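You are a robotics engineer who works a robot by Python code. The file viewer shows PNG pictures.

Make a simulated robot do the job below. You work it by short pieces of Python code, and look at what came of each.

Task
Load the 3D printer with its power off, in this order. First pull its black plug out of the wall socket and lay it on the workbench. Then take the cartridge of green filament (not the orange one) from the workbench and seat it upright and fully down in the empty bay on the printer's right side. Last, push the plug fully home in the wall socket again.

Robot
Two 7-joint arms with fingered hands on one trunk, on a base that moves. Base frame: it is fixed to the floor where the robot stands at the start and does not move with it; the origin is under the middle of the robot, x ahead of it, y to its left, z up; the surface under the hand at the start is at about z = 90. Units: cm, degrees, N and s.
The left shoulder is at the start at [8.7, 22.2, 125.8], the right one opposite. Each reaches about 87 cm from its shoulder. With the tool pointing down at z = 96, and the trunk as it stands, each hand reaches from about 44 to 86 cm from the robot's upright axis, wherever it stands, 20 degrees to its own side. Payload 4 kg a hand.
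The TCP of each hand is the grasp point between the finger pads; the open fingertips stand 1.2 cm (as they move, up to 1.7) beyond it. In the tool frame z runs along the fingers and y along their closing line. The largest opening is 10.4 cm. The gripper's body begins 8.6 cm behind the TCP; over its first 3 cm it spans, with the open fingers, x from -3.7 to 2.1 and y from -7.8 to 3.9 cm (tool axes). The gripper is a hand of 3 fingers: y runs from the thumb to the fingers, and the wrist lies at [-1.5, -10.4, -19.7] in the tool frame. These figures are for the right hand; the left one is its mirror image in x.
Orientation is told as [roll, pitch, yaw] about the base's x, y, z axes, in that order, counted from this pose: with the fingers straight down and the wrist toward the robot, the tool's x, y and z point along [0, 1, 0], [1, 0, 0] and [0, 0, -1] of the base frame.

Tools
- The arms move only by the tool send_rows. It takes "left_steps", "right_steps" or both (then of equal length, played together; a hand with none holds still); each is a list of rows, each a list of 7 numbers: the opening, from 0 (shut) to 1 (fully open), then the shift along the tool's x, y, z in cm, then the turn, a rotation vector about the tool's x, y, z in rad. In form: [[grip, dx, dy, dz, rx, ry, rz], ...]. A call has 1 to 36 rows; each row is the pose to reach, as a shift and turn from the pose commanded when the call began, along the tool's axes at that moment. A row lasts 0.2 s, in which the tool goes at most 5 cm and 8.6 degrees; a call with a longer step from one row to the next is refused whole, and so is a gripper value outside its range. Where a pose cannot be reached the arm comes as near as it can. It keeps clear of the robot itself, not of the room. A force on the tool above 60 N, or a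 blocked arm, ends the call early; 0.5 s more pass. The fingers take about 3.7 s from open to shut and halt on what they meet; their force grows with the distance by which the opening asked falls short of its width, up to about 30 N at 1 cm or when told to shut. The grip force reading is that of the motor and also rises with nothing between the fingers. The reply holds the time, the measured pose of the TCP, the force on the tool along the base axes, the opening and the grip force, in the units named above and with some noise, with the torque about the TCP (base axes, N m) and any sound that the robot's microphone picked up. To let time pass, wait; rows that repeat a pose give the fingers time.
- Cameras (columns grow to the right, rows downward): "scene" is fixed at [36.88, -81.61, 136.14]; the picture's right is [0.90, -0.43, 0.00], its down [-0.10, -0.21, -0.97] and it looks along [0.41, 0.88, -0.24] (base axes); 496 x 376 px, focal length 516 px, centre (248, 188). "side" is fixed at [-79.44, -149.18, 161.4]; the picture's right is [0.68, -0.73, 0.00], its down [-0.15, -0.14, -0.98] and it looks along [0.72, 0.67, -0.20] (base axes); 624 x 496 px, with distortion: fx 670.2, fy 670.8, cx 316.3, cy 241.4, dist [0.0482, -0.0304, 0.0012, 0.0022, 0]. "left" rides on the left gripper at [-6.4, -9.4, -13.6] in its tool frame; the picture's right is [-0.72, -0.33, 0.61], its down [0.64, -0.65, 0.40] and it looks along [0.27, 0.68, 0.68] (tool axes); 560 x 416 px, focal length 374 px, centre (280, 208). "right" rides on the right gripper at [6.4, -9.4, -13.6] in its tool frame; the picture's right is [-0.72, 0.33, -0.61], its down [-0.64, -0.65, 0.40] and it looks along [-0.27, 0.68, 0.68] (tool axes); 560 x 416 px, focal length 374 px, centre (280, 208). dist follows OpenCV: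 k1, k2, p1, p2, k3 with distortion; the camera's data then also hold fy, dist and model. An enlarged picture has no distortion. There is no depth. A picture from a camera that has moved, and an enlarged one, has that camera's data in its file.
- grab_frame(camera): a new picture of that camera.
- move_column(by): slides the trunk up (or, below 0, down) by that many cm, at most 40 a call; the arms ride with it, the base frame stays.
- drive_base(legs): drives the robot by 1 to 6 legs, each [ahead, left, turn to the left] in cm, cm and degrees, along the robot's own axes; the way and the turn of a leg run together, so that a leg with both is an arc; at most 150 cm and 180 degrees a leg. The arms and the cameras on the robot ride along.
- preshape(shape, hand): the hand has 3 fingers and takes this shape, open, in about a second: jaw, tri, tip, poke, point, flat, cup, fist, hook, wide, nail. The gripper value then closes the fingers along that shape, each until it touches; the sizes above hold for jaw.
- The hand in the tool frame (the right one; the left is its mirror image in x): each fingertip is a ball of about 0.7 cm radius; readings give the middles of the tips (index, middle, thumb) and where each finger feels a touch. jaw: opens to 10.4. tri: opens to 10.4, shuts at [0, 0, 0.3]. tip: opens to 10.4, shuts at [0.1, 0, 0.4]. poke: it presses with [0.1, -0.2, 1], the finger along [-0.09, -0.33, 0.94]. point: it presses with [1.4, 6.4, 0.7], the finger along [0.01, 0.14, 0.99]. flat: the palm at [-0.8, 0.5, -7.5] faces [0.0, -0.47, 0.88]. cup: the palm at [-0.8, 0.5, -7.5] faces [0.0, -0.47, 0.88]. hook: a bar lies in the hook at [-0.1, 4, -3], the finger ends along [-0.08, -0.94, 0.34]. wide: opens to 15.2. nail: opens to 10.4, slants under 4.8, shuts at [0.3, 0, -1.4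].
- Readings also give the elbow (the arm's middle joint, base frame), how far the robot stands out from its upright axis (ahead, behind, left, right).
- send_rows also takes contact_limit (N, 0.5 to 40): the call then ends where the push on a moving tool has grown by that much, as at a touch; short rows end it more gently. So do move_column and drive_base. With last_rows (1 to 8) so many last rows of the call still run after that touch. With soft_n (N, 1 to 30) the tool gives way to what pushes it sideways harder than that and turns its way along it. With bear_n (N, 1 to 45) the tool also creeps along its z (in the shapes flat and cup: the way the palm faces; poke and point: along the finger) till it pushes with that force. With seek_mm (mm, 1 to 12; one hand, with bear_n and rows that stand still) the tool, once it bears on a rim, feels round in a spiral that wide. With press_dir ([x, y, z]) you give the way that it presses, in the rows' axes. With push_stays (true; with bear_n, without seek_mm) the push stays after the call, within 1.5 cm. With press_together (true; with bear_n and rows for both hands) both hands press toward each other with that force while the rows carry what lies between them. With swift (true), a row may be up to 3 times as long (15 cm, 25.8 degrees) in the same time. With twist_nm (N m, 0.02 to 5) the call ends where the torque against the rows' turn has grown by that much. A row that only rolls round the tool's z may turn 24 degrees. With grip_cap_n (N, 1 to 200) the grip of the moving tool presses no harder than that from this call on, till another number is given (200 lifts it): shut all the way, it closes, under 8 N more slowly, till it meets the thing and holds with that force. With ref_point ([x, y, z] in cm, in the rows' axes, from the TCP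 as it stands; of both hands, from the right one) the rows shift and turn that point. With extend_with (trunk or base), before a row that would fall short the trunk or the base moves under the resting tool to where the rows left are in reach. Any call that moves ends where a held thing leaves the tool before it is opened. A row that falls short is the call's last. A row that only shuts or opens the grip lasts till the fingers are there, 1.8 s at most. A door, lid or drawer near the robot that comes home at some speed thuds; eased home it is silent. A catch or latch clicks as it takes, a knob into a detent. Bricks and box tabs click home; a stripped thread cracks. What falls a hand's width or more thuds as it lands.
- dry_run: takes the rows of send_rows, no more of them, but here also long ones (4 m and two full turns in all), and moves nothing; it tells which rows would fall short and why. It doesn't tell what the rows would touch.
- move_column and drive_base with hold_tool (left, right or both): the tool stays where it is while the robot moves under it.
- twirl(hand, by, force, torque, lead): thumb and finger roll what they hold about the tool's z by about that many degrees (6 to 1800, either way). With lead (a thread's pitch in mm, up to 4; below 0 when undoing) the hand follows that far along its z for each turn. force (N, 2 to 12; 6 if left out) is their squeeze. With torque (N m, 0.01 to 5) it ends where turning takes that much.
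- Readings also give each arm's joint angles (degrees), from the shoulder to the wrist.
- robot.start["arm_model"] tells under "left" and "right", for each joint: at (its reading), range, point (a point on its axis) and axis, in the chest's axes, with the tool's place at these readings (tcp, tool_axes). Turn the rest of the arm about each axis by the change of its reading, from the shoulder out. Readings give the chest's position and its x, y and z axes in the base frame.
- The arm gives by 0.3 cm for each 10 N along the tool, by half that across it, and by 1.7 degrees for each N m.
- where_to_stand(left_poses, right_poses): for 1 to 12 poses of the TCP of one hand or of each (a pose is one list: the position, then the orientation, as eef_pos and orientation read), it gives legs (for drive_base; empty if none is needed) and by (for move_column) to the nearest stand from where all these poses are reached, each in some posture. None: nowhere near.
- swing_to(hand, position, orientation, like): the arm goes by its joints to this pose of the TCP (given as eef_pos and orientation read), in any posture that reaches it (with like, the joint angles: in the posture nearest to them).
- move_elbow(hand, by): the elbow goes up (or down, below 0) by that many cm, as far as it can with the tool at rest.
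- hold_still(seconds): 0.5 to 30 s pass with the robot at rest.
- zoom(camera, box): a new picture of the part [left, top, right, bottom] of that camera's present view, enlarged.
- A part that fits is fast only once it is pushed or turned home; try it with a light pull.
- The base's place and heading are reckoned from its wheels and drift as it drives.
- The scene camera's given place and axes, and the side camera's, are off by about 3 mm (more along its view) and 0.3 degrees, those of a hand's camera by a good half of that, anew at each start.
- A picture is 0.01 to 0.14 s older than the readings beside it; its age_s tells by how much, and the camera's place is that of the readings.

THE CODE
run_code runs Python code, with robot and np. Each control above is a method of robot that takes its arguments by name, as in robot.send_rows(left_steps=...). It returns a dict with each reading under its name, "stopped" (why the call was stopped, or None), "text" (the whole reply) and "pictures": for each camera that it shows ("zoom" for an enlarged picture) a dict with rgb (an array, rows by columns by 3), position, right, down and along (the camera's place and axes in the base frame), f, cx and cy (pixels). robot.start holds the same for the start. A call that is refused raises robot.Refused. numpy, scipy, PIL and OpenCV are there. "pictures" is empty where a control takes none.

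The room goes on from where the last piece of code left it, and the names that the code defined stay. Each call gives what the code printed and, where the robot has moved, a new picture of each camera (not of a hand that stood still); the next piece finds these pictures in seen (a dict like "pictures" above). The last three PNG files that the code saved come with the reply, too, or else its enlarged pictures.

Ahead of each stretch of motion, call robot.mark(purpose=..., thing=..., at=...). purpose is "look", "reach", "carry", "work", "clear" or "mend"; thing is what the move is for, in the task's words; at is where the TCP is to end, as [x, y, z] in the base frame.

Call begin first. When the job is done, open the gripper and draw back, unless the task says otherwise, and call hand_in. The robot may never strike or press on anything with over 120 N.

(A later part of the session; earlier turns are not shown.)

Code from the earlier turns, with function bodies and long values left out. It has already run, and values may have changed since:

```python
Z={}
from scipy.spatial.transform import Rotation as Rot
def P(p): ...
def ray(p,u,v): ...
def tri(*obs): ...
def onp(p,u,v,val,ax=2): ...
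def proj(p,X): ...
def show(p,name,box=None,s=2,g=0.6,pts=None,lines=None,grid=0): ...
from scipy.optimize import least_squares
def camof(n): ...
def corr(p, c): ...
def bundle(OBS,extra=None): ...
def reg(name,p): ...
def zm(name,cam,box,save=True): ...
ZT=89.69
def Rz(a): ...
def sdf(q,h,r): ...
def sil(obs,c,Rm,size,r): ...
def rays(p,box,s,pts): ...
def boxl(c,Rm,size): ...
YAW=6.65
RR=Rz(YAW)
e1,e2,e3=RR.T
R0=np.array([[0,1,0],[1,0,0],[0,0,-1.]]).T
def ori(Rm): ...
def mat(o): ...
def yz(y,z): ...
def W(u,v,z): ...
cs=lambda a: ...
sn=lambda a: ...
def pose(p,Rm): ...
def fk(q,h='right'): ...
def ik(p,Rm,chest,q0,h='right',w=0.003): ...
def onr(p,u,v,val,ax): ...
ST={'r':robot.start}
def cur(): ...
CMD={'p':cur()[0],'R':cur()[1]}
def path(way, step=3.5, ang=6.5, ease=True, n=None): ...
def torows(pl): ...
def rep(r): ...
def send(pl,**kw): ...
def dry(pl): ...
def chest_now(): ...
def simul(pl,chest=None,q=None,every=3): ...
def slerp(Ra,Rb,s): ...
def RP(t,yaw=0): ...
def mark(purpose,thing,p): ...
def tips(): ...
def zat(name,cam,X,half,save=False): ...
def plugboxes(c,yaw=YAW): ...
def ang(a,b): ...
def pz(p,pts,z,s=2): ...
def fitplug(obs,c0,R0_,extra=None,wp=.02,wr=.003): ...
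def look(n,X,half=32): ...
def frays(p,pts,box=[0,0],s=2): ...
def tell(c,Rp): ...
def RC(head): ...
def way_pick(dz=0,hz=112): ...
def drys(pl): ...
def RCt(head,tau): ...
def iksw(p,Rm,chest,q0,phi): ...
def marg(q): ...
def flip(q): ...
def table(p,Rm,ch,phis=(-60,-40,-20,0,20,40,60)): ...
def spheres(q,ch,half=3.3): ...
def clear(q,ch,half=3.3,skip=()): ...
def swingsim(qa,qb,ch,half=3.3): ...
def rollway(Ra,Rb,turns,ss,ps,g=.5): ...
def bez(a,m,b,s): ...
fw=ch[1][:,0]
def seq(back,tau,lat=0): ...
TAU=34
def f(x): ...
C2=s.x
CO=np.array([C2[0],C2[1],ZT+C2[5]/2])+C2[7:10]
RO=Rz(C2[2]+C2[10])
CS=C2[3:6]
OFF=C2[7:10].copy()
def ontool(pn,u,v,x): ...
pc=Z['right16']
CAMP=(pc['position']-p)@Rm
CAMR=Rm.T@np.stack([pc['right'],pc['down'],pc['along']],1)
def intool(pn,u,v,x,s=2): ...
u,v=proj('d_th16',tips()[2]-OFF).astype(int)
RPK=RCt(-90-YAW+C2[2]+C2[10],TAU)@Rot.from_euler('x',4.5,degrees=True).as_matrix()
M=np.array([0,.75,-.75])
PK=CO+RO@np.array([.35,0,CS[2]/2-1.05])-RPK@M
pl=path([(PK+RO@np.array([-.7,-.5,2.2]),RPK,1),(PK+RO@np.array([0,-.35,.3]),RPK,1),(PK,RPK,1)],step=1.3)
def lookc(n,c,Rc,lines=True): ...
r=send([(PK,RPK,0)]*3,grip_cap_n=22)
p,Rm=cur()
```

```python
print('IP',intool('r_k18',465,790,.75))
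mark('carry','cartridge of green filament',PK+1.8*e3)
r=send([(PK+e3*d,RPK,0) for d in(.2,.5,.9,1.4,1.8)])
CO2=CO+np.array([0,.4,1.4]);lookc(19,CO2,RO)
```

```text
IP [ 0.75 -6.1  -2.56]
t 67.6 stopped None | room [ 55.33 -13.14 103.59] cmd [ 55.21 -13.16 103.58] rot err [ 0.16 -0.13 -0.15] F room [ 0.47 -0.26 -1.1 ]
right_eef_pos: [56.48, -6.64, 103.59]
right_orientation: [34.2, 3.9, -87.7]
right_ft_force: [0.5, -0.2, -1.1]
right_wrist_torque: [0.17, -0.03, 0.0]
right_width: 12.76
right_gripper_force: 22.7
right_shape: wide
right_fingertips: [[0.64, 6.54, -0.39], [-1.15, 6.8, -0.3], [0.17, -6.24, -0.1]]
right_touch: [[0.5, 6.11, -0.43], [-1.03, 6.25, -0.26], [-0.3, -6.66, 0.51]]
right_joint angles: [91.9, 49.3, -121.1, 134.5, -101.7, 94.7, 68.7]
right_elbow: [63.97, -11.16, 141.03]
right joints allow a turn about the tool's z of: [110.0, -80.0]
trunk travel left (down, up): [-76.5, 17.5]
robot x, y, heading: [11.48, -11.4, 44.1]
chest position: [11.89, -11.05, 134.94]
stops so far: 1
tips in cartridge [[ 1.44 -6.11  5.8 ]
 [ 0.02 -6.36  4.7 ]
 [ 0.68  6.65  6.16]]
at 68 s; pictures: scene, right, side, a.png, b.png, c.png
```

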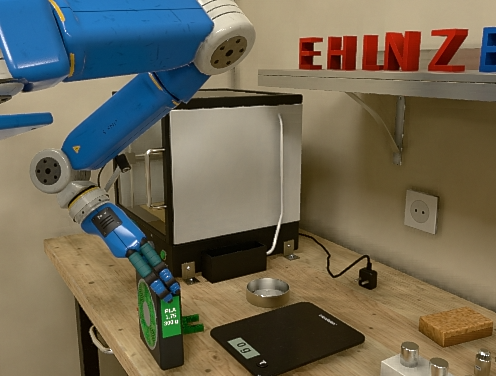

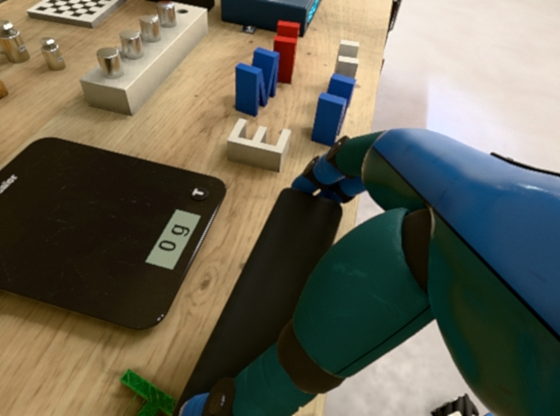

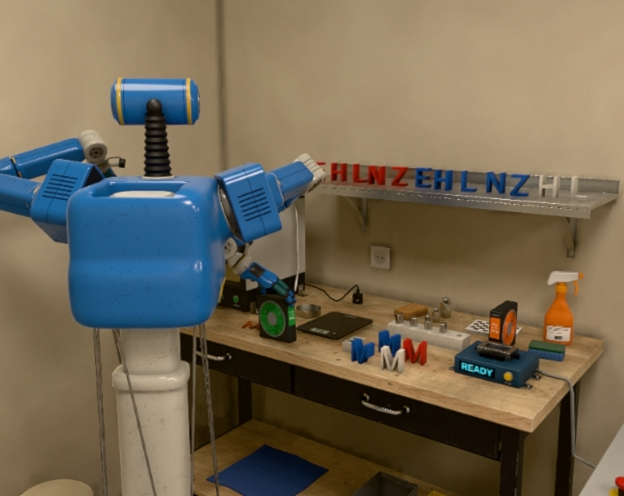

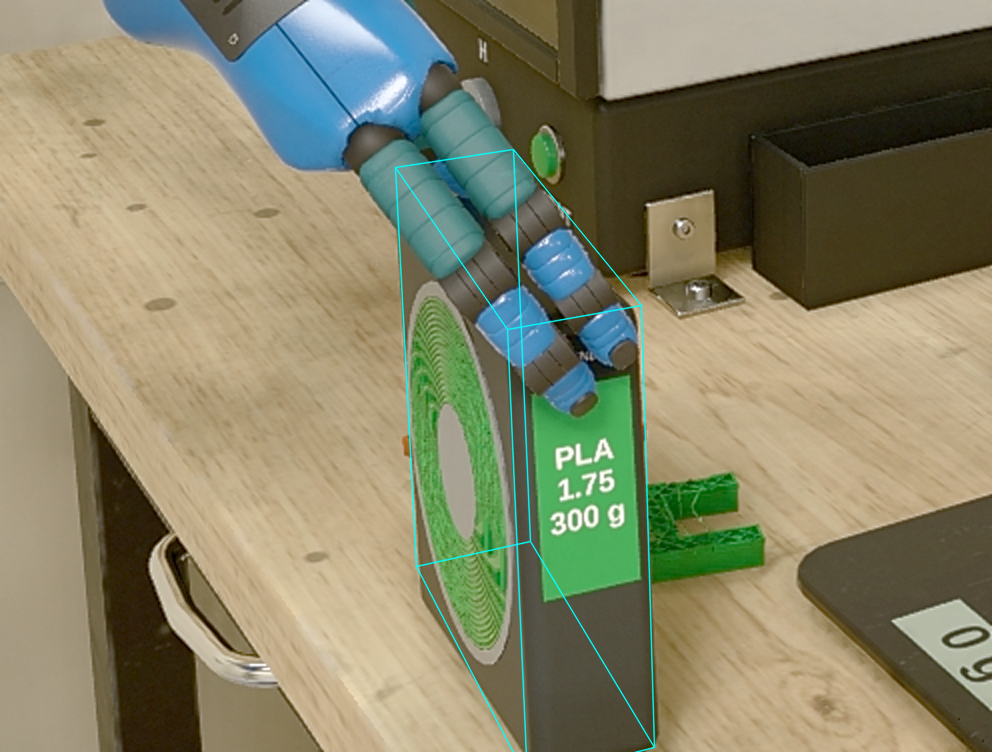

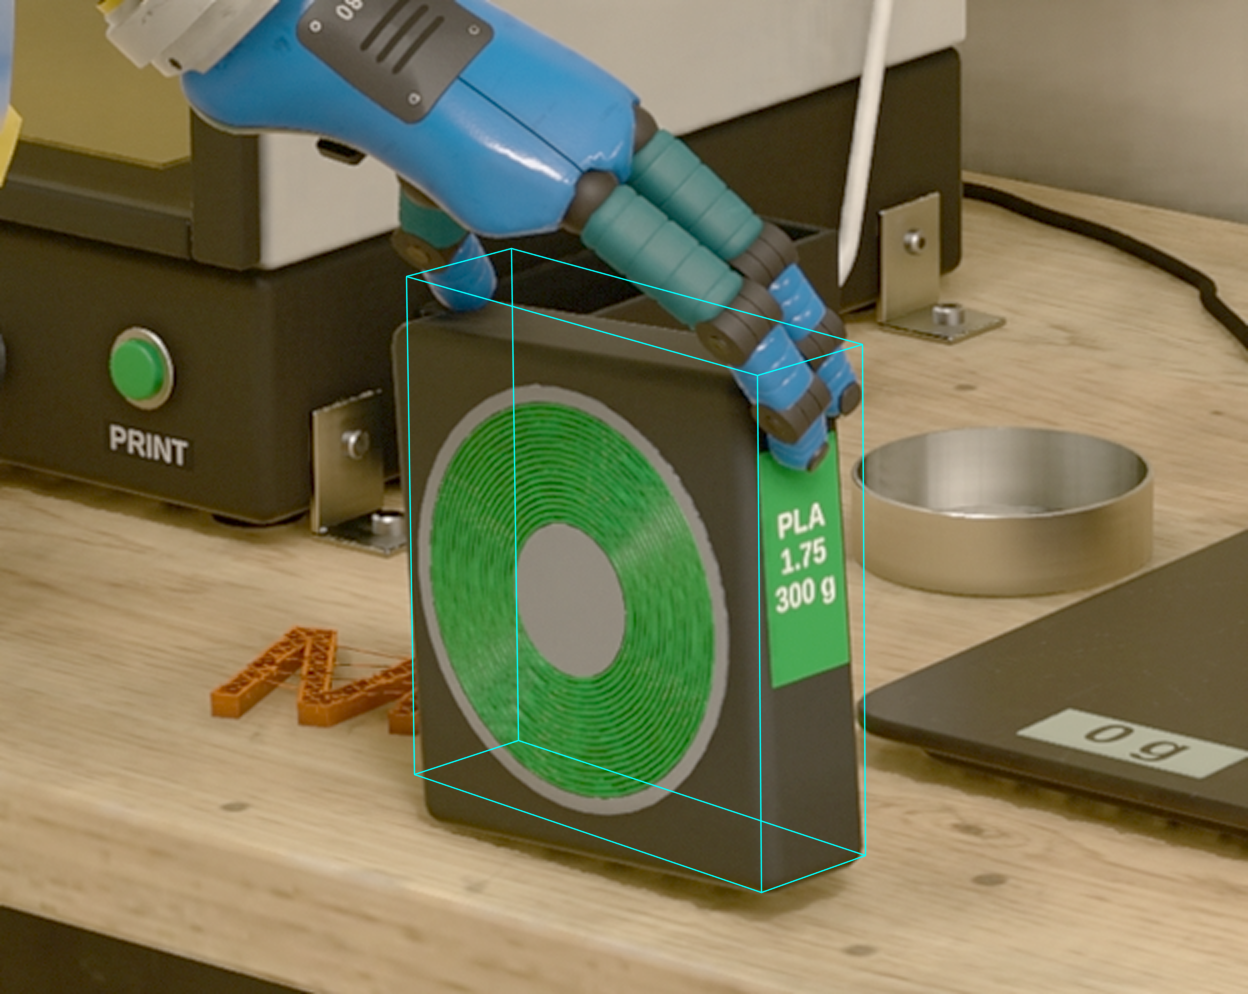

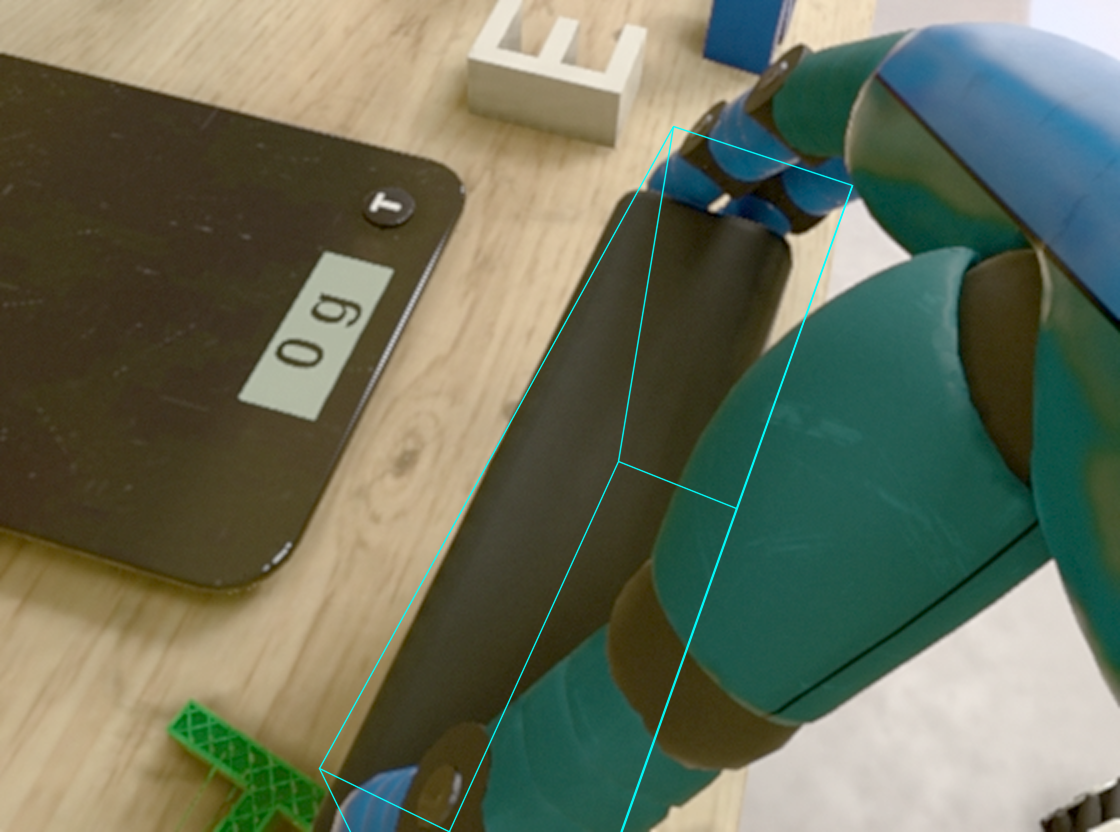

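```python
mark('mend','cartridge of green filament',PK+1.1*e3)
r=send([(PK+e3*d+np.array([0,y,0]),RPK,g) for d,y,g in((1.75,0,.8),(1.65,0,.84),(1.5,0,.88),(1.35,0,.92),(1.2,-.1,.96),(1.1,-.3,1))])
lookc(20,CO,RO)
```

```text
t 69.7 stopped None | room [ 55.19 -13.44 103.02] cmd [ 55.17 -13.46 102.88] rot err [ 0.16 -0.13 -0.15] F room [0.33 0.26 0.1 ]
right_eef_pos: [56.38, -6.96, 103.02]
right_orientation: [34.2, 3.9, -87.7]
right_ft_force: [0.3, 0.3, 0.1]
right_wrist_torque: [-0.02, 0.04, 0.0]
right_width: 15.17
right_gripper_force: 0.0
right_shape: wide
right_fingertips: [[0.58, 8.13, -1.49], [-1.15, 8.27, -1.3], [0.02, -8.32, -1.48]]
right_joint angles: [90.9, 49.1, -121.7, 134.2, -102.8, 94.4, 69.1]
right_elbow: [63.95, -11.41, 140.29]
right joints allow a turn about the tool's z of: [110.0, -80.0]
trunk travel left (down, up): [-76.5, 17.5]
robot x, y, heading: [11.48, -11.4, 44.1]
chest position: [11.87, -11.06, 134.94]
stops so far: 1
tips in cartridge [[ 0.74 -7.7   7.39]
 [-0.58 -7.82  6.26]
 [-0.4   8.7   8.19]]
at 70 s; pictures: scene, right, side, a.png, b.png, c.png
```

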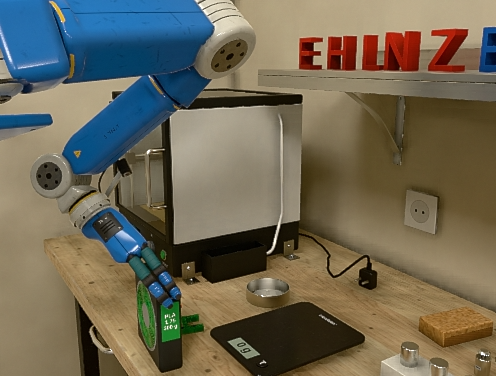

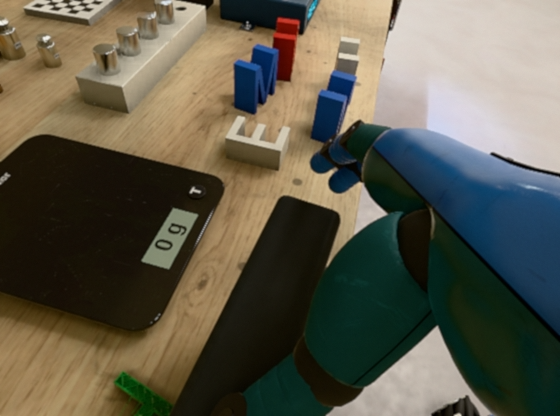

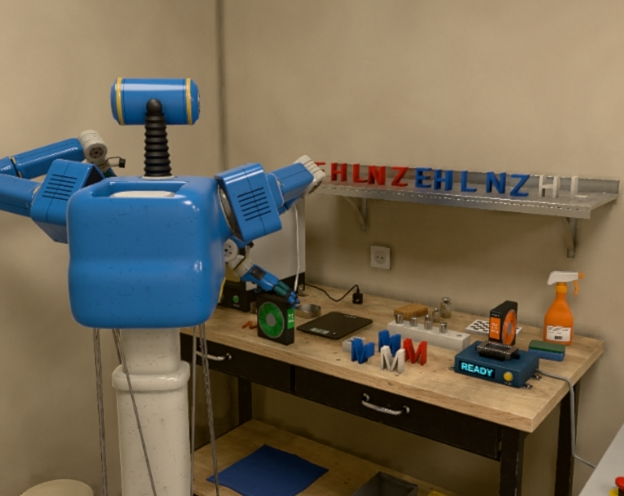

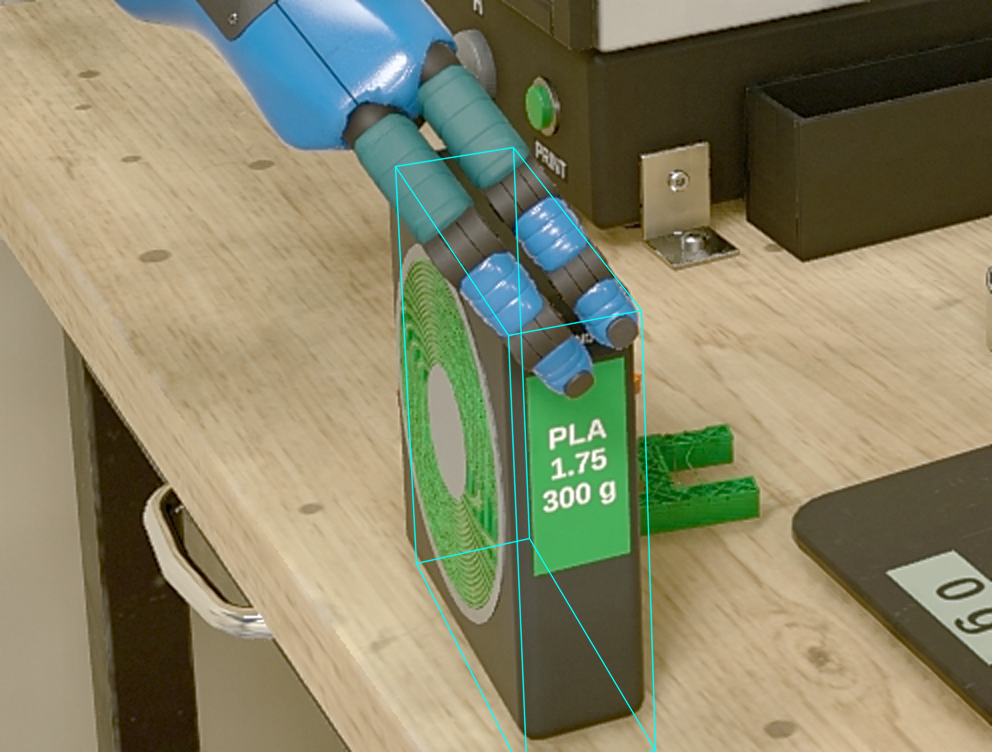

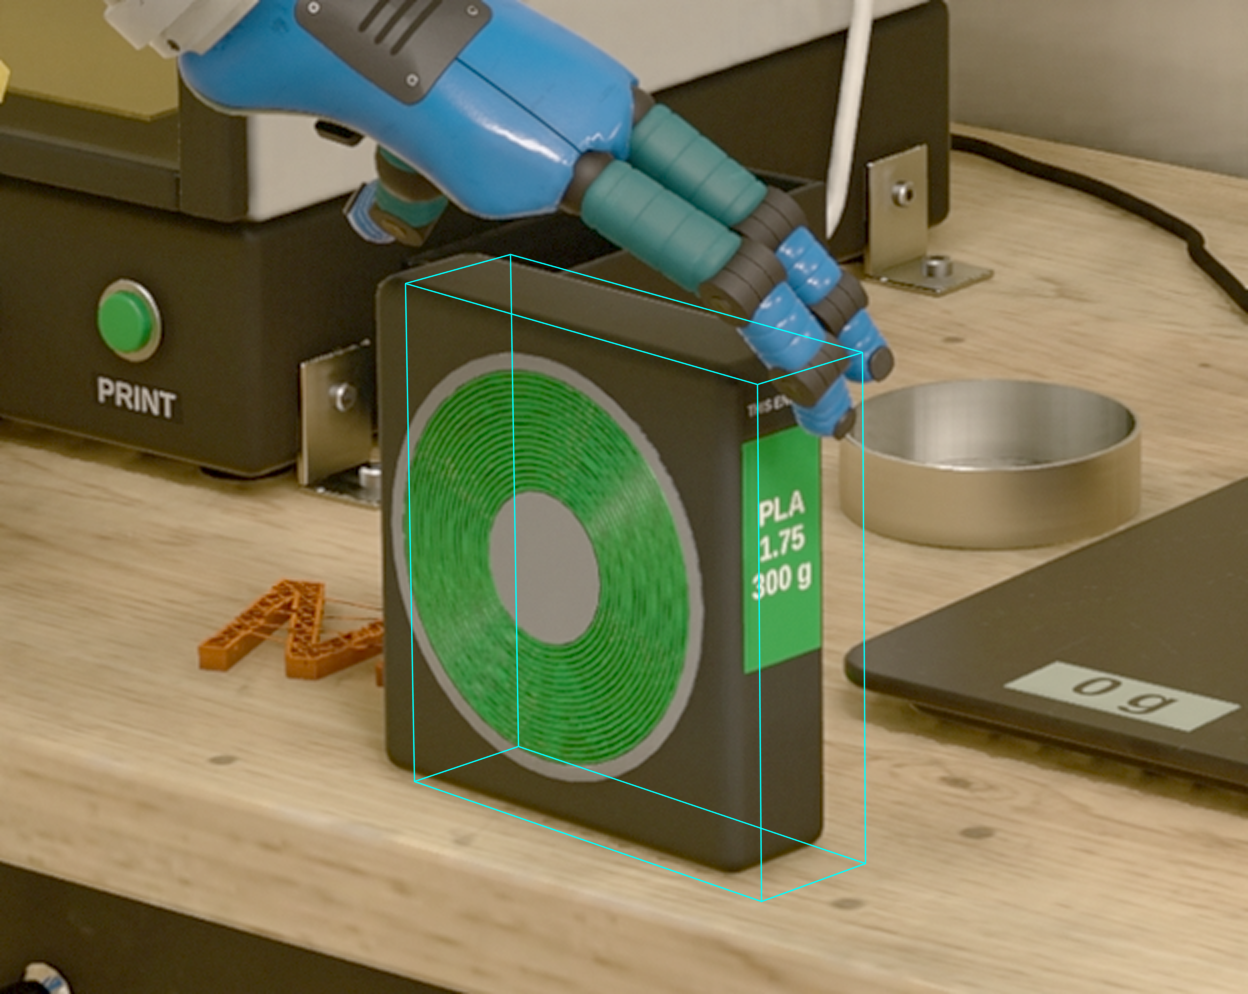

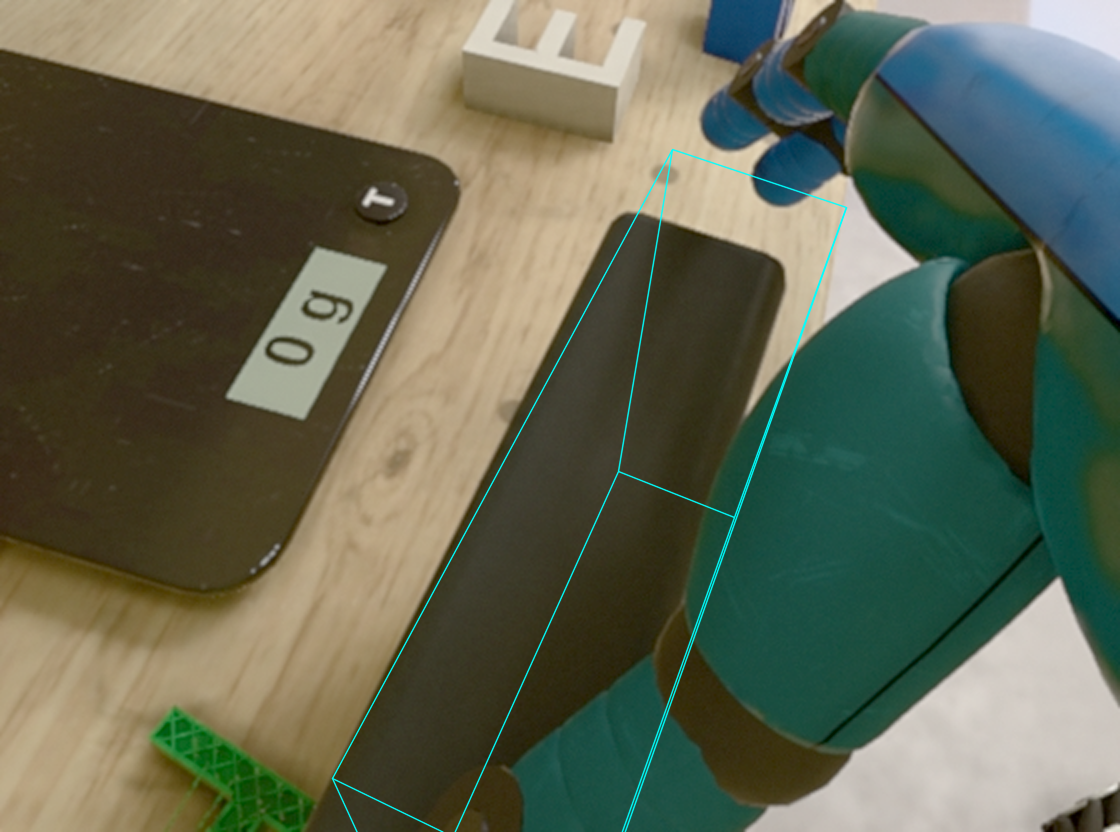

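```python
of=frays('s_k20',[(398,400),(407,520),(440,595),(500,697),(535,738),(600,723),(640,705),(641,600),(638,450)])
of+=frays('d_k20',[(430,264),(480,254),(600,284),(378,400),(385,740),(392,762),(500,801),(650,847),(735,871),(790,851),(822,800),(821,600)])
of+=rays('r_k20',[0,0],2,[(340,776),(420,620),(500,462),(580,285),(612,221),(680,228),(760,254),(784,280),(760,370)])
CS=np.array([3.7,13.,13.6])
s=least_squares(lambda x:sil(of,np.array([x[0],x[1],CO[2]]),Rz(x[2]),CS,.7),[55.6,-6,0]);print(s.x,s.fun)
CO=np.array([s.x[0],s.x[1],CO[2]]);RO=Rz(s.x[2])
Ry=lambda a:Rot.from_euler('y',a,degrees=True).as_matrix()
Rx=lambda a:Rot.from_euler('x',a,degrees=True).as_matrix()
# cartridge frame: x thin (thumb->fingers), y long, z up
def grasp(beta,gam,dep=1.5,yo=0):
    Rg=Ry(-beta)@Rx(gam)@R0
    return np.array([0,yo,6.8-dep])-Rg@np.array([0,0,.35]),Rg
def inbay(al,d):
    # outer face on the outer rim, leaning al, d cm in along that face
    Rc=RR@Rz(90)@Ry(-al);rim=W(81.6,6.77,95.68)+OFF
    return rim+Rc@np.array([1.8,0,6.8-d]),Rc
def hand(c,Rc,G): return c+Rc@G[0],Rc@G[1]
def best(p,Rm,ch):
    qz,e,_=iksw(p,Rm,ch,[40,90,-50,120,-140,50,-60],0);out=[]
    if e>.05: return out
    for phi in range(-60,71,10):
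        q,e,pts=iksw(p,Rm,ch,qz,phi)
        for qq in(q,flip(q)):
            if e<.05 and marg(qq)>3: out.append((phi,qq,marg(qq)))
    return out
ch=chest_now()
for nm,c2 in dict(here=ch[0],low=ch[0]-12*e3,high=ch[0]+15*e3,fwd=ch[0]+11*fw,fwdhigh=ch[0]+11*fw+15*e3,right=ch[0]+W(6,-15,-10)).items():
    for gam in(-30,0,30):
        G=grasp(8,gam);line=''
        for n,(p,Rm) in dict(pick=hand(CO,RO,G),bay=hand(*inbay(13,2),G)).items():
            A=[t for t in best(p,Rm,(c2,ch[1])) if t[1][4]+t[1][6]<-20];line+=' | '+n+' '
            if A:
                b=max(A,key=lambda t:t[2]);line+='phi %d..%d m%d %s'%(A[0][0],A[-1][0],b[2],np.round(b[1]).astype(int).tolist())
        print(nm,gam,line)
```

```text
[55.83 -5.92  2.53] [ 0.06 -0.02  0.1   0.16  0.08  0.03 -0.01 -0.06 -0.01 -0.07  0.02  0.03
 -0.01 -0.03 -0.01  0.04  0.01 -0.    0.01  0.01  0.02  0.07  0.02 -0.03
  0.06  0.09 -0.05 -0.07 -0.08 -0.08]
here -30  | pick phi 30..60 m11 [103, 36, -134, 133, -109, 89, -29] | bay phi 10..10 m8 [51, 72, -70, 94, -155, 7, -151]
here 0  | pick  | bay phi 50..60 m15 [87, 62, -126, 68, -148, -38, -115]
here 30  | pick  | bay 
low -30  | pick  | bay phi 20..20 m9 [78, 83, -90, 102, -129, 8, -163]
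low 0  | pick  | bay phi 50..50 m9 [105, 68, -134, 75, -155, -40, -102]
low 30  | pick  | bay 
high -30  | pick phi 10..50 m16 [71, 34, -125, 111, -129, 99, -35] | bay 
high 0  | pick phi 50..50 m5 [76, 39, -142, 125, -158, 89, -3] | bay phi 40..70 m19 [68, 43, -128, 41, -134, -48, -125]
high 30  | pick phi 70..70 m3 [62, 52, -143, 123, -22, -91, -167] | bay 
fwd -30  | pick  | bay phi 0..0 m8 [17, 78, -38, 116, -154, 17, -163]
fwd 0  | pick  | bay phi 40..50 m11 [96, 77, -136, 96, -136, -29, -135]
fwd 30  | pick  | bay phi 50..60 m11 [85, 62, -135, 64, -148, -68, -100]
fwdhigh -30  | pick phi 10..40 m9 [66, 29, -131, 122, -129, 105, -16] | bay 
fwdhigh 0  | pick  | bay phi 40..70 m24 [67, 64, -120, 78, -131, -33, -148]
fwdhigh 30  | pick  | bay phi 50..70 m15 [59, 42, -123, 28, -149, -78, -101]
right -30  | pick phi 30..70 m24 [126, 19, -122, 117, -76, 86, -45] | bay phi -10..20 m15 [76, 60, -81, 95, -148, 26, -144]
right 0  | pick phi 20..70 m5 [138, 22, -130, 138, -99, 64, -9] | bay phi 50..60 m15 [103, 50, -128, 72, -149, -26, -99]
right 30  | pick  | bay
at 70 s; pictures: none, as the robot has not moved
```

```python
def bestA(p,Rm,ch,phis=range(-40,71,15)):
    qz,e,_=iksw(p,Rm,ch,[60,60,-80,110,-130,50,-60],10);out=[]
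    if e>.05: return out
    for phi in phis:
        q,e,pts=iksw(p,Rm,ch,qz,phi)
        if q[5]<0:q=flip(q)
        if e<.05 and marg(q)>3 and q[4]+q[6]<-20: out.append((phi,q,marg(q)))
    return out
rows=[]
for du,dv in[(0,0),(0,-10),(5,-12),(5,-20),(9,-22)]:
  for dz in(0,-10,-18):
    c2=ch[0]+W(du,dv,dz)
    for gam in(-35,-22,-10):
        G=grasp(8,gam);A=[bestA(*t,(c2,ch[1])) for t in(hand(CO+5*e3,RO,G),hand(*inbay(13,2),G))]
        if all(A):
            b=[max(a,key=lambda t:t[2]) for a in A]
            print((du,dv,dz),gam,' | '.join('phi %d..%d m%d %s'%(a[0][0],a[-1][0],x[2],np.round(x[1]).astype(int).tolist()) for a,x in zip(A,b)))
```

```text
(0, 0, -10) -35 phi 65..65 m3 [137, 40, -139, 141, -86, 81, -48] | phi 5..5 m4 [52, 79, -61, 104, -138, 18, -167]
(0, 0, -18) -35 phi 65..65 m3 [150, 49, -138, 141, -79, 86, -62] | phi 20..20 m15 [88, 86, -94, 106, -133, 13, -157]
(0, -10, -10) -35 phi 35..65 m17 [122, 38, -120, 123, -84, 98, -54] | phi 5..5 m14 [67, 64, -72, 93, -145, 22, -158]
(0, -10, -18) -35 phi 50..65 m18 [142, 37, -128, 123, -73, 91, -66] | phi 20..20 m21 [90, 70, -94, 95, -137, 19, -150]
(5, -12, 0) -22 phi 35..65 m18 [115, 25, -122, 126, -93, 87, -29] | phi 5..5 m8 [61, 57, -75, 87, -135, 14, -163]
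(5, -12, -10) -35 phi 50..65 m22 [134, 23, -125, 121, -70, 86, -53] | phi -10..5 m8 [68, 63, -74, 100, -155, 30, -146]
(5, -12, -10) -22 phi 35..65 m13 [138, 29, -125, 130, -78, 78, -41] | phi 20..20 m18 [84, 65, -93, 94, -127, 13, -154]
(5, -12, -18) -35 phi 50..65 m21 [142, 32, -122, 122, -66, 93, -62] | phi 5..20 m17 [92, 68, -94, 102, -147, 27, -138]
(5, -12, -18) -22 phi 35..65 m13 [147, 38, -122, 130, -71, 85, -53] | phi 35..35 m12 [108, 66, -115, 94, -107, 7, -160]
(5, -20, 0) -22 phi 35..65 m26 [114, 18, -119, 109, -88, 88, -39] | phi 5..20 m11 [77, 45, -95, 73, -153, 9, -131]
(5, -20, -10) -35 phi 50..65 m23 [131, 16, -122, 103, -68, 91, -61] | phi -10..20 m10 [75, 50, -77, 87, -153, 30, -147]
(5, -20, -10) -22 phi 35..65 m24 [135, 21, -122, 114, -73, 82, -49] | phi 20..35 m19 [97, 49, -110, 79, -144, 7, -123]
(5, -20, -18) -35 phi 50..65 m17 [138, 22, -119, 104, -65, 97, -68] | phi 5..35 m21 [93, 54, -93, 89, -142, 27, -141]
(9, -22, 0) -22 phi 35..65 m25 [116, 11, -116, 106, -83, 89, -38] | phi -10..5 m17 [69, 43, -80, 77, -146, 19, -148]
(9, -22, -10) -35 phi 50..65 m21 [132, 10, -119, 100, -63, 93, -60] | phi -10..5 m8 [66, 43, -63, 90, -155, 40, -156]
(9, -22, -10) -22 phi 35..65 m29 [136, 16, -118, 110, -69, 84, -48] | phi 5..35 m28 [88, 49, -94, 84, -135, 19, -141]
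(9, -22, -18) -35 phi 50..65 m15 [138, 17, -115, 100, -61, 100, -66] | phi -10..35 m20 [83, 50, -75, 92, -144, 39, -150]
(9, -22, -18) -22 phi 50..65 m24 [142, 23, -114, 110, -65, 90, -56] | phi 5..50 m30 [106, 51, -109, 85, -120, 13, -142]
at 70 s; pictures: none, as the robot has not moved
```

```python
for x in(1.2,1.4):
    print(x,'w3.3 DIP',intool('r_p12',612,152,x),'PIP',intool('r_p12',743,14,x+.1),'w4.5',intool('r_p10',630,115,x),'w5.2',intool('r_p4',638,66,x),'w6.8',intool('r_chk2',626,192,x),intool('r_chk2',716,116,x+.1))
RO2=RO@Rz(180)
for gam in(0,-15,15):
    G=grasp(8,gam)
    for n,t in dict(pick=hand(CO,RO2,G),bay=hand(*inbay(13,2),G)).items():
        print(gam,n,np.round(t[0]@RR,1));table(*t,ch,(-30,0,30,55))
```

```text
1.2 w3.3 DIP [ 1.2   2.88 -0.81] PIP [ 1.3   4.01 -2.81] w4.5 [ 1.2   3.56 -0.8 ] w5.2 [ 1.2   3.86 -0.81] w6.8 [ 1.2   4.46 -0.84] [ 1.3   4.78 -3.2 ]
1.4 w3.3 DIP [ 1.4  2.4 -1.3] PIP [ 1.5   3.47 -3.23] w4.5 [ 1.4   3.06 -1.3 ] w5.2 [ 1.4   3.34 -1.3 ] w6.8 [ 1.4   3.92 -1.33] [ 1.5   4.21 -3.61]
0 pick [ 54.8 -12.4 102.3]
   -30 [ 15.  54. -18. 106. -78. 111.  82.] 4 | [ 102. -111.  -98.] 4 0.0 [ 53. -40. 117.]
   0 [ 33.  74. -50. 107. -62.  88.  74.] 27 | [ 118.  -88. -106.] 27 0.0 [ 58. -41. 128.]
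   30 [  75.   80. -105.  108.  -43.   69.   59.] 36 | [ 137.  -69. -121.] 27 0.0 [ 61. -36. 140.]
   55 [ 103.   68. -143.  107.  -21.   58.   40.] 4 | [ 159.  -58. -140.] 4 0.0 [ 61. -29. 147.]
0 bay [ 81.6   6.5 106.4]
   -30 [ 38.  51. -26.  67. -74.  55. 120.] 52 | [106. -55. -60.] 58 0.0 [ 59. -31. 121.]
   0 [ 52.  63. -60.  68. -41.  40. 108.] 64 | [139. -40. -72.] 25 0.0 [ 61. -32. 129.]
   30 [  73.   66. -100.   68.    2.   35.   83.] 47 | [-178.  -35.  -97.] -14 0.0 [ 63. -30. 136.]
   55 [  90.   60. -132.   68.   39.   40.   62.] 15 | [-141.  -40. -118.] 15 0.0 [ 63. -25. 141.]
-15 pick [ 54.8 -12.4 102.3]
   -30 [   5.   55.   -9.  110.  104. -103. -110.] 12 | [-76. 103.  70.] 12 0.0 [ 49. -43. 117.]
   0 [  19.   78.  -37.  110.  121.  -80. -119.] 34 | [-59.  80.  61.] 34 0.0 [ 55. -45. 128.]
   30 [  68.   88. -101.  112.  141.  -62. -136.] 23 | [-39.  62.  44.] 32 0.0 [ 58. -41. 140.]
   55 [ 103.   76. -147.  110.  165.  -52. -158.] -1 | [-15.  52.  22.] 0 0.0 [ 60. -33. 147.]
-15 bay [ 81.5   6.5 106.4]
   -30 [ 30.  52. -23.  82. -92.  42. 128.] 44 | [ 88. -42. -52.] 62 0.0 [ 57. -34. 119.]
   0 [ 46.  68. -57.  83. -62.  22. 120.] 52 | [118. -22. -60.] 46 0.0 [ 60. -36. 129.]
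   30 [  75.   72. -102.   84.   18.   14.   58.] 45 | [-162.  -14. -122.] 2 0.0 [ 62. -32. 138.]
   55 [  95.   64. -136.   83.   69.   25.   22.] 11 | [-111.  -25. -158.] 11 0.0 [ 62. -27. 144.]
15 pick [ 54.8 -12.3 102.3]
   -30 [ 24.  51. -27. 101. -79. 118.  92.] -3 | [ 101. -118.  -88.] -3 0.0 [ 55. -36. 117.]
   0 [ 43.  68. -60. 102. -63.  96.  84.] 19 | [117. -96. -96.] 19 0.0 [ 60. -36. 128.]
   30 [  78.   71. -106.  102.  -46.   78.   71.] 37 | [ 134.  -78. -109.] 30 0.0 [ 62. -32. 139.]
   55 [ 100.   60. -139.  101.  -26.   66.   55.] 8 | [ 154.  -66. -125.] 8 0.0 [ 62. -24. 145.]
15 bay [ 81.7   6.5 106.4]
   -30 [ 49.  46. -32.  44. -61.  71. 113.] 42 | [119. -71. -67.] 42 0.0 [ 60. -26. 124.]
   0 [ 58.  54. -64.  44. -31.  63. 105.] 42 | [149. -63. -75.] 15 0.0 [ 62. -26. 128.]
   30 [ 71.  55. -98.  44.   1.  60.  93.] 42 | [-179.  -60.  -87.] -15 0.0 [ 63. -25. 133.]
   55 [  81.   52. -126.   44.   28.   62.   83.] 21 | [-152.  -62.  -97.] 12 0.0 [ 63. -22. 136.]
at 70 s; pictures: none, as the robot has not moved
```

```python
G=grasp(8,0,1.5);PK,RPK=hand(CO,RO2,G)
pl=path([(CMD['p']+3*e3,slerp(CMD['R'],RPK,.1),.95),(PK+5*e3,slerp(CMD['R'],RPK,.6),.6),(PK+3.8*e3,RPK,.43)],step=1.5,ang=7.5);simul(pl);t=drys(pl+[(PK,RPK,.43)]);print(t)
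if t.startswith('every'):
    mark('mend','cartridge of green filament',PK);r=send(pl);lookc(21,CO,RO)
```

```text
0 [  92.   50. -121.  134. -101.   94.   68.] 0.0 [[62.0, -19.0, 141.0], [44.0, -3.0, 120.0]] [ 55. -13. 104.]
3 [  94.   59. -115.  132.  -88.   91.   65.] 0.0 [[62.0, -23.0, 143.0], [48.0, -2.0, 124.0]] [ 55. -13. 106.]
6 [  93.   66. -111.  125.  -74.   87.   64.] 0.0 [[62.0, -27.0, 144.0], [55.0, -1.0, 126.0]] [ 55. -13. 107.]
9 [  90.   72. -108.  118.  -62.   82.   63.] 0.0 [[62.0, -31.0, 143.0], [61.0, -3.0, 127.0]] [ 55. -12. 107.]
12 [  85.   79. -107.  113.  -50.   76.   62.] 0.0 [[61.0, -35.0, 143.0], [66.0, -8.0, 126.0]] [ 55. -12. 107.]
15 [  81.   83. -106.  111.  -41.   71.   61.] 0.0 [[60.0, -37.0, 142.0], [68.0, -12.0, 124.0]] [ 55. -12. 106.]
every row is in reach
t 73.9 stopped None | room [ 54.93 -12.36 106.15] cmd [ 54.82 -12.35 106.08] rot err [ 0.3  -0.02  0.03] F room [0.05 0.4  0.2 ]
right_eef_pos: [55.99, -5.92, 106.15]
right_orientation: [-0.3, -8.0, -177.4]
right_ft_force: [0.0, 0.4, 0.2]
right_wrist_torque: [-0.01, 0.01, 0.01]
right_width: 6.51
right_gripper_force: 0.0
right_shape: wide
right_fingertips: [[0.64, 3.92, 0.33], [-1.16, 4.01, 0.38], [0.0, -4.11, 0.36]]
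right_joint angles: [80.5, 83.7, -105.6, 111.6, -41.8, 71.4, 61.0]
right_elbow: [63.97, -30.5, 142.1]
right joints allow a turn about the tool's z of: [80.0, -150.0]
trunk travel left (down, up): [-76.5, 17.5]
robot x, y, heading: [11.48, -11.4, 44.1]
chest position: [12.06, -10.97, 135.05]
stops so far: 1
tips in cartridge [[-3.77 -0.65  9.74]
 [-3.87  1.15  9.71]
 [ 4.18  0.    8.59]]
at 74 s; pictures: scene, right, side, a.png, b.png, c.png
```

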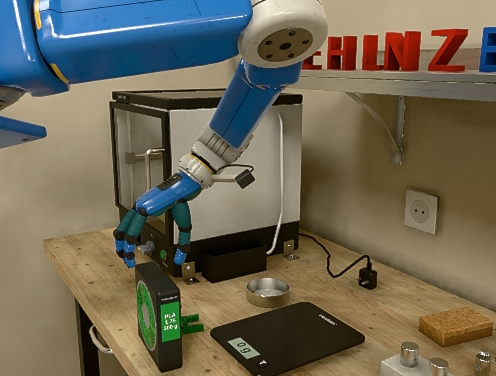

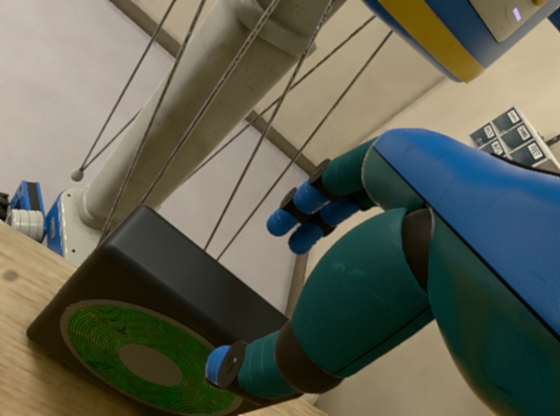

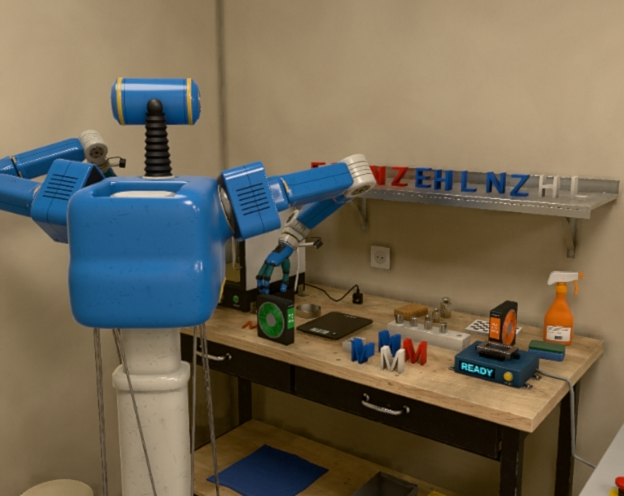

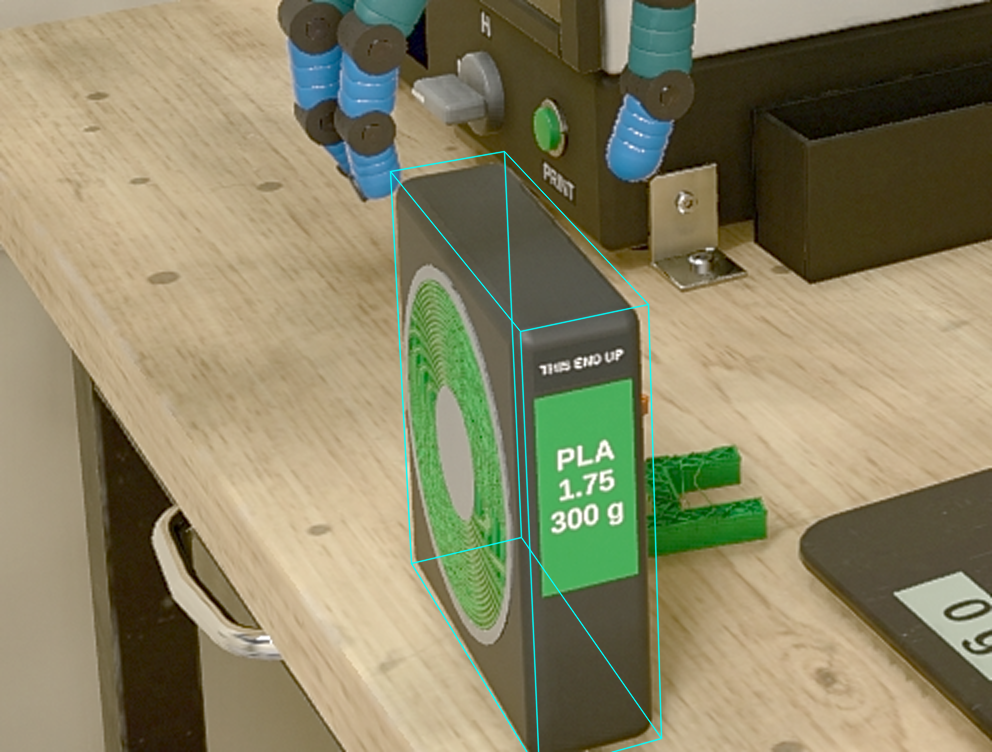

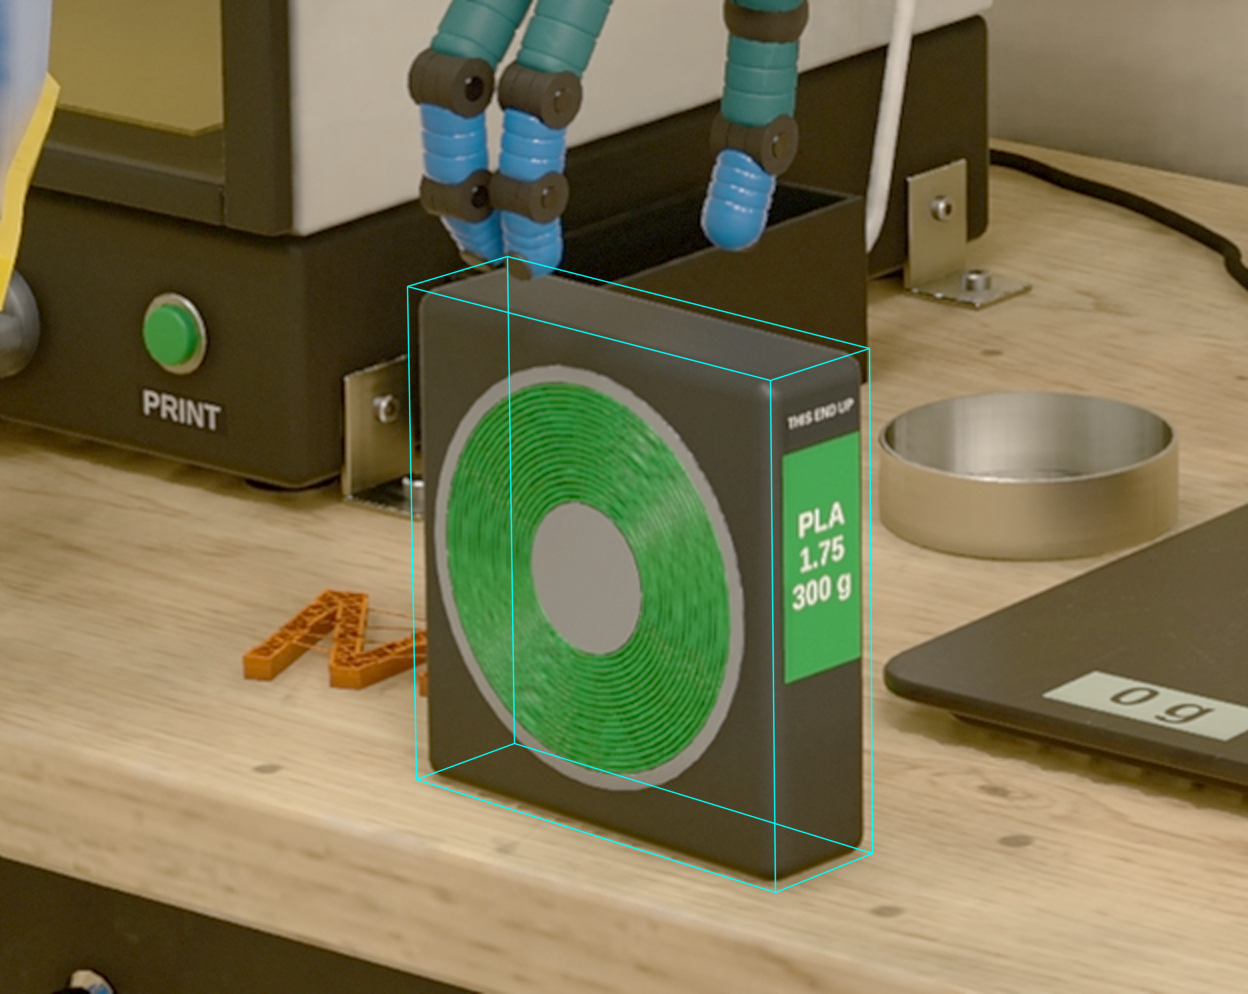

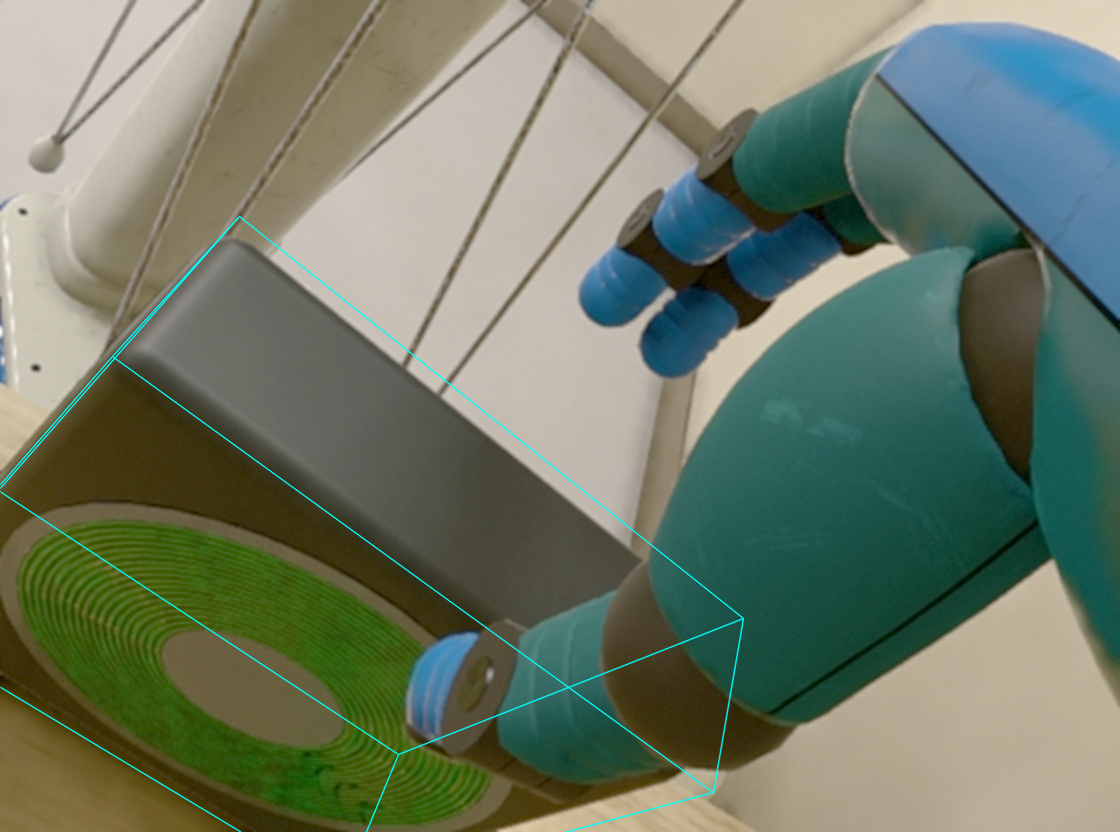

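```python
G=grasp(8,0,1.7);PK,RPK=hand(CO,RO2,G);PK=PK+(CMD['p']-cur()[0])
mark('reach','cartridge of green filament',PK)
pl=path([(PK,RPK,.32)],step=1.3)+[(PK,RPK,0)]*3
r=send(pl,grip_cap_n=200)
ok=not r['stopped'] and all(isinstance(t,list) for t in r.get('right_touch',[0])) and r['right_gripper_force']>22
if ok:
    mark('carry','cartridge of green filament',PK+4*e3)
    r=send([(PK+e3*d,RPK,0) for d in(.3,1,2,3,3.7,4)])
lookc(22,CO+(4*e3 if ok else 0),RO)
```

```text
t 76.9 stopped None | room [ 54.89 -12.25 101.91] cmd [ 54.72 -12.34 102.  ] rot err [ 0.18 -0.21  0.24] F room [-0.66  0.38 -0.3 ]
right_eef_pos: [55.94, -5.81, 101.91]
right_orientation: [-0.2, -7.8, -177.2]
right_ft_force: [-0.7, 0.3, -0.3]
right_mean force: [0.46, -0.07, 0.07]
right_wrist_torque: [0.01, -0.11, 0.05]
right_width: 2.9
right_gripper_force: 29.9
right_shape: wide
right_fingertips: [[0.45, 2.25, 0.42], [-1.26, 2.27, 0.32], [0.07, -2.41, 0.28]]
right_touch: [[0.42, 1.94, 0.32], [-1.28, 1.78, 0.33], [-0.03, -2.01, 0.37]]
right_joint angles: [76.1, 79.9, -106.4, 108.7, -43.5, 67.5, 58.6]
right_elbow: [64.45, -29.22, 139.77]
right joints allow a turn about the tool's z of: [80.0, -160.0]
trunk travel left (down, up): [-76.5, 17.5]
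robot x, y, heading: [11.48, -11.4, 44.1]
chest position: [12.06, -10.97, 135.05]
stops so far: 1
t 78.5 stopped None | room [ 54.81 -12.31 105.93] cmd [ 54.72 -12.34 106.  ] rot err [0.2  0.09 0.04] F room [ 0.67 -0.28 -4.1 ]
right_eef_pos: [55.87, -5.88, 105.93]
right_orientation: [-0.2, -8.1, -177.4]
right_ft_force: [0.7, -0.2, -4.1]
right_wrist_torque: [0.03, 0.04, 0.04]
right_width: 2.77
right_gripper_force: 30.1
right_shape: wide
right_fingertips: [[0.61, 2.21, 0.38], [-1.1, 2.31, 0.32], [-0.2, -2.47, 0.28]]
right_touch: [[0.53, 1.84, 0.44], [-1.17, 1.86, 0.28], [-0.13, -2.03, 0.29]]
right_joint angles: [81.5, 83.6, -106.9, 111.9, -41.5, 70.9, 60.7]
right_elbow: [63.85, -30.56, 141.84]
right joints allow a turn about the tool's z of: [80.0, -150.0]
trunk travel left (down, up): [-76.5, 17.5]
robot x, y, heading: [11.48, -11.4, 44.1]
chest position: [12.05, -11.06, 134.93]
stops so far: 1
tips in cartridge [[-2.2  -0.57  5.23]
 [-2.3   1.14  5.31]
 [ 2.44  0.25  4.68]]
at 79 s; pictures: scene, right, side, a.png, b.png, c.png
```

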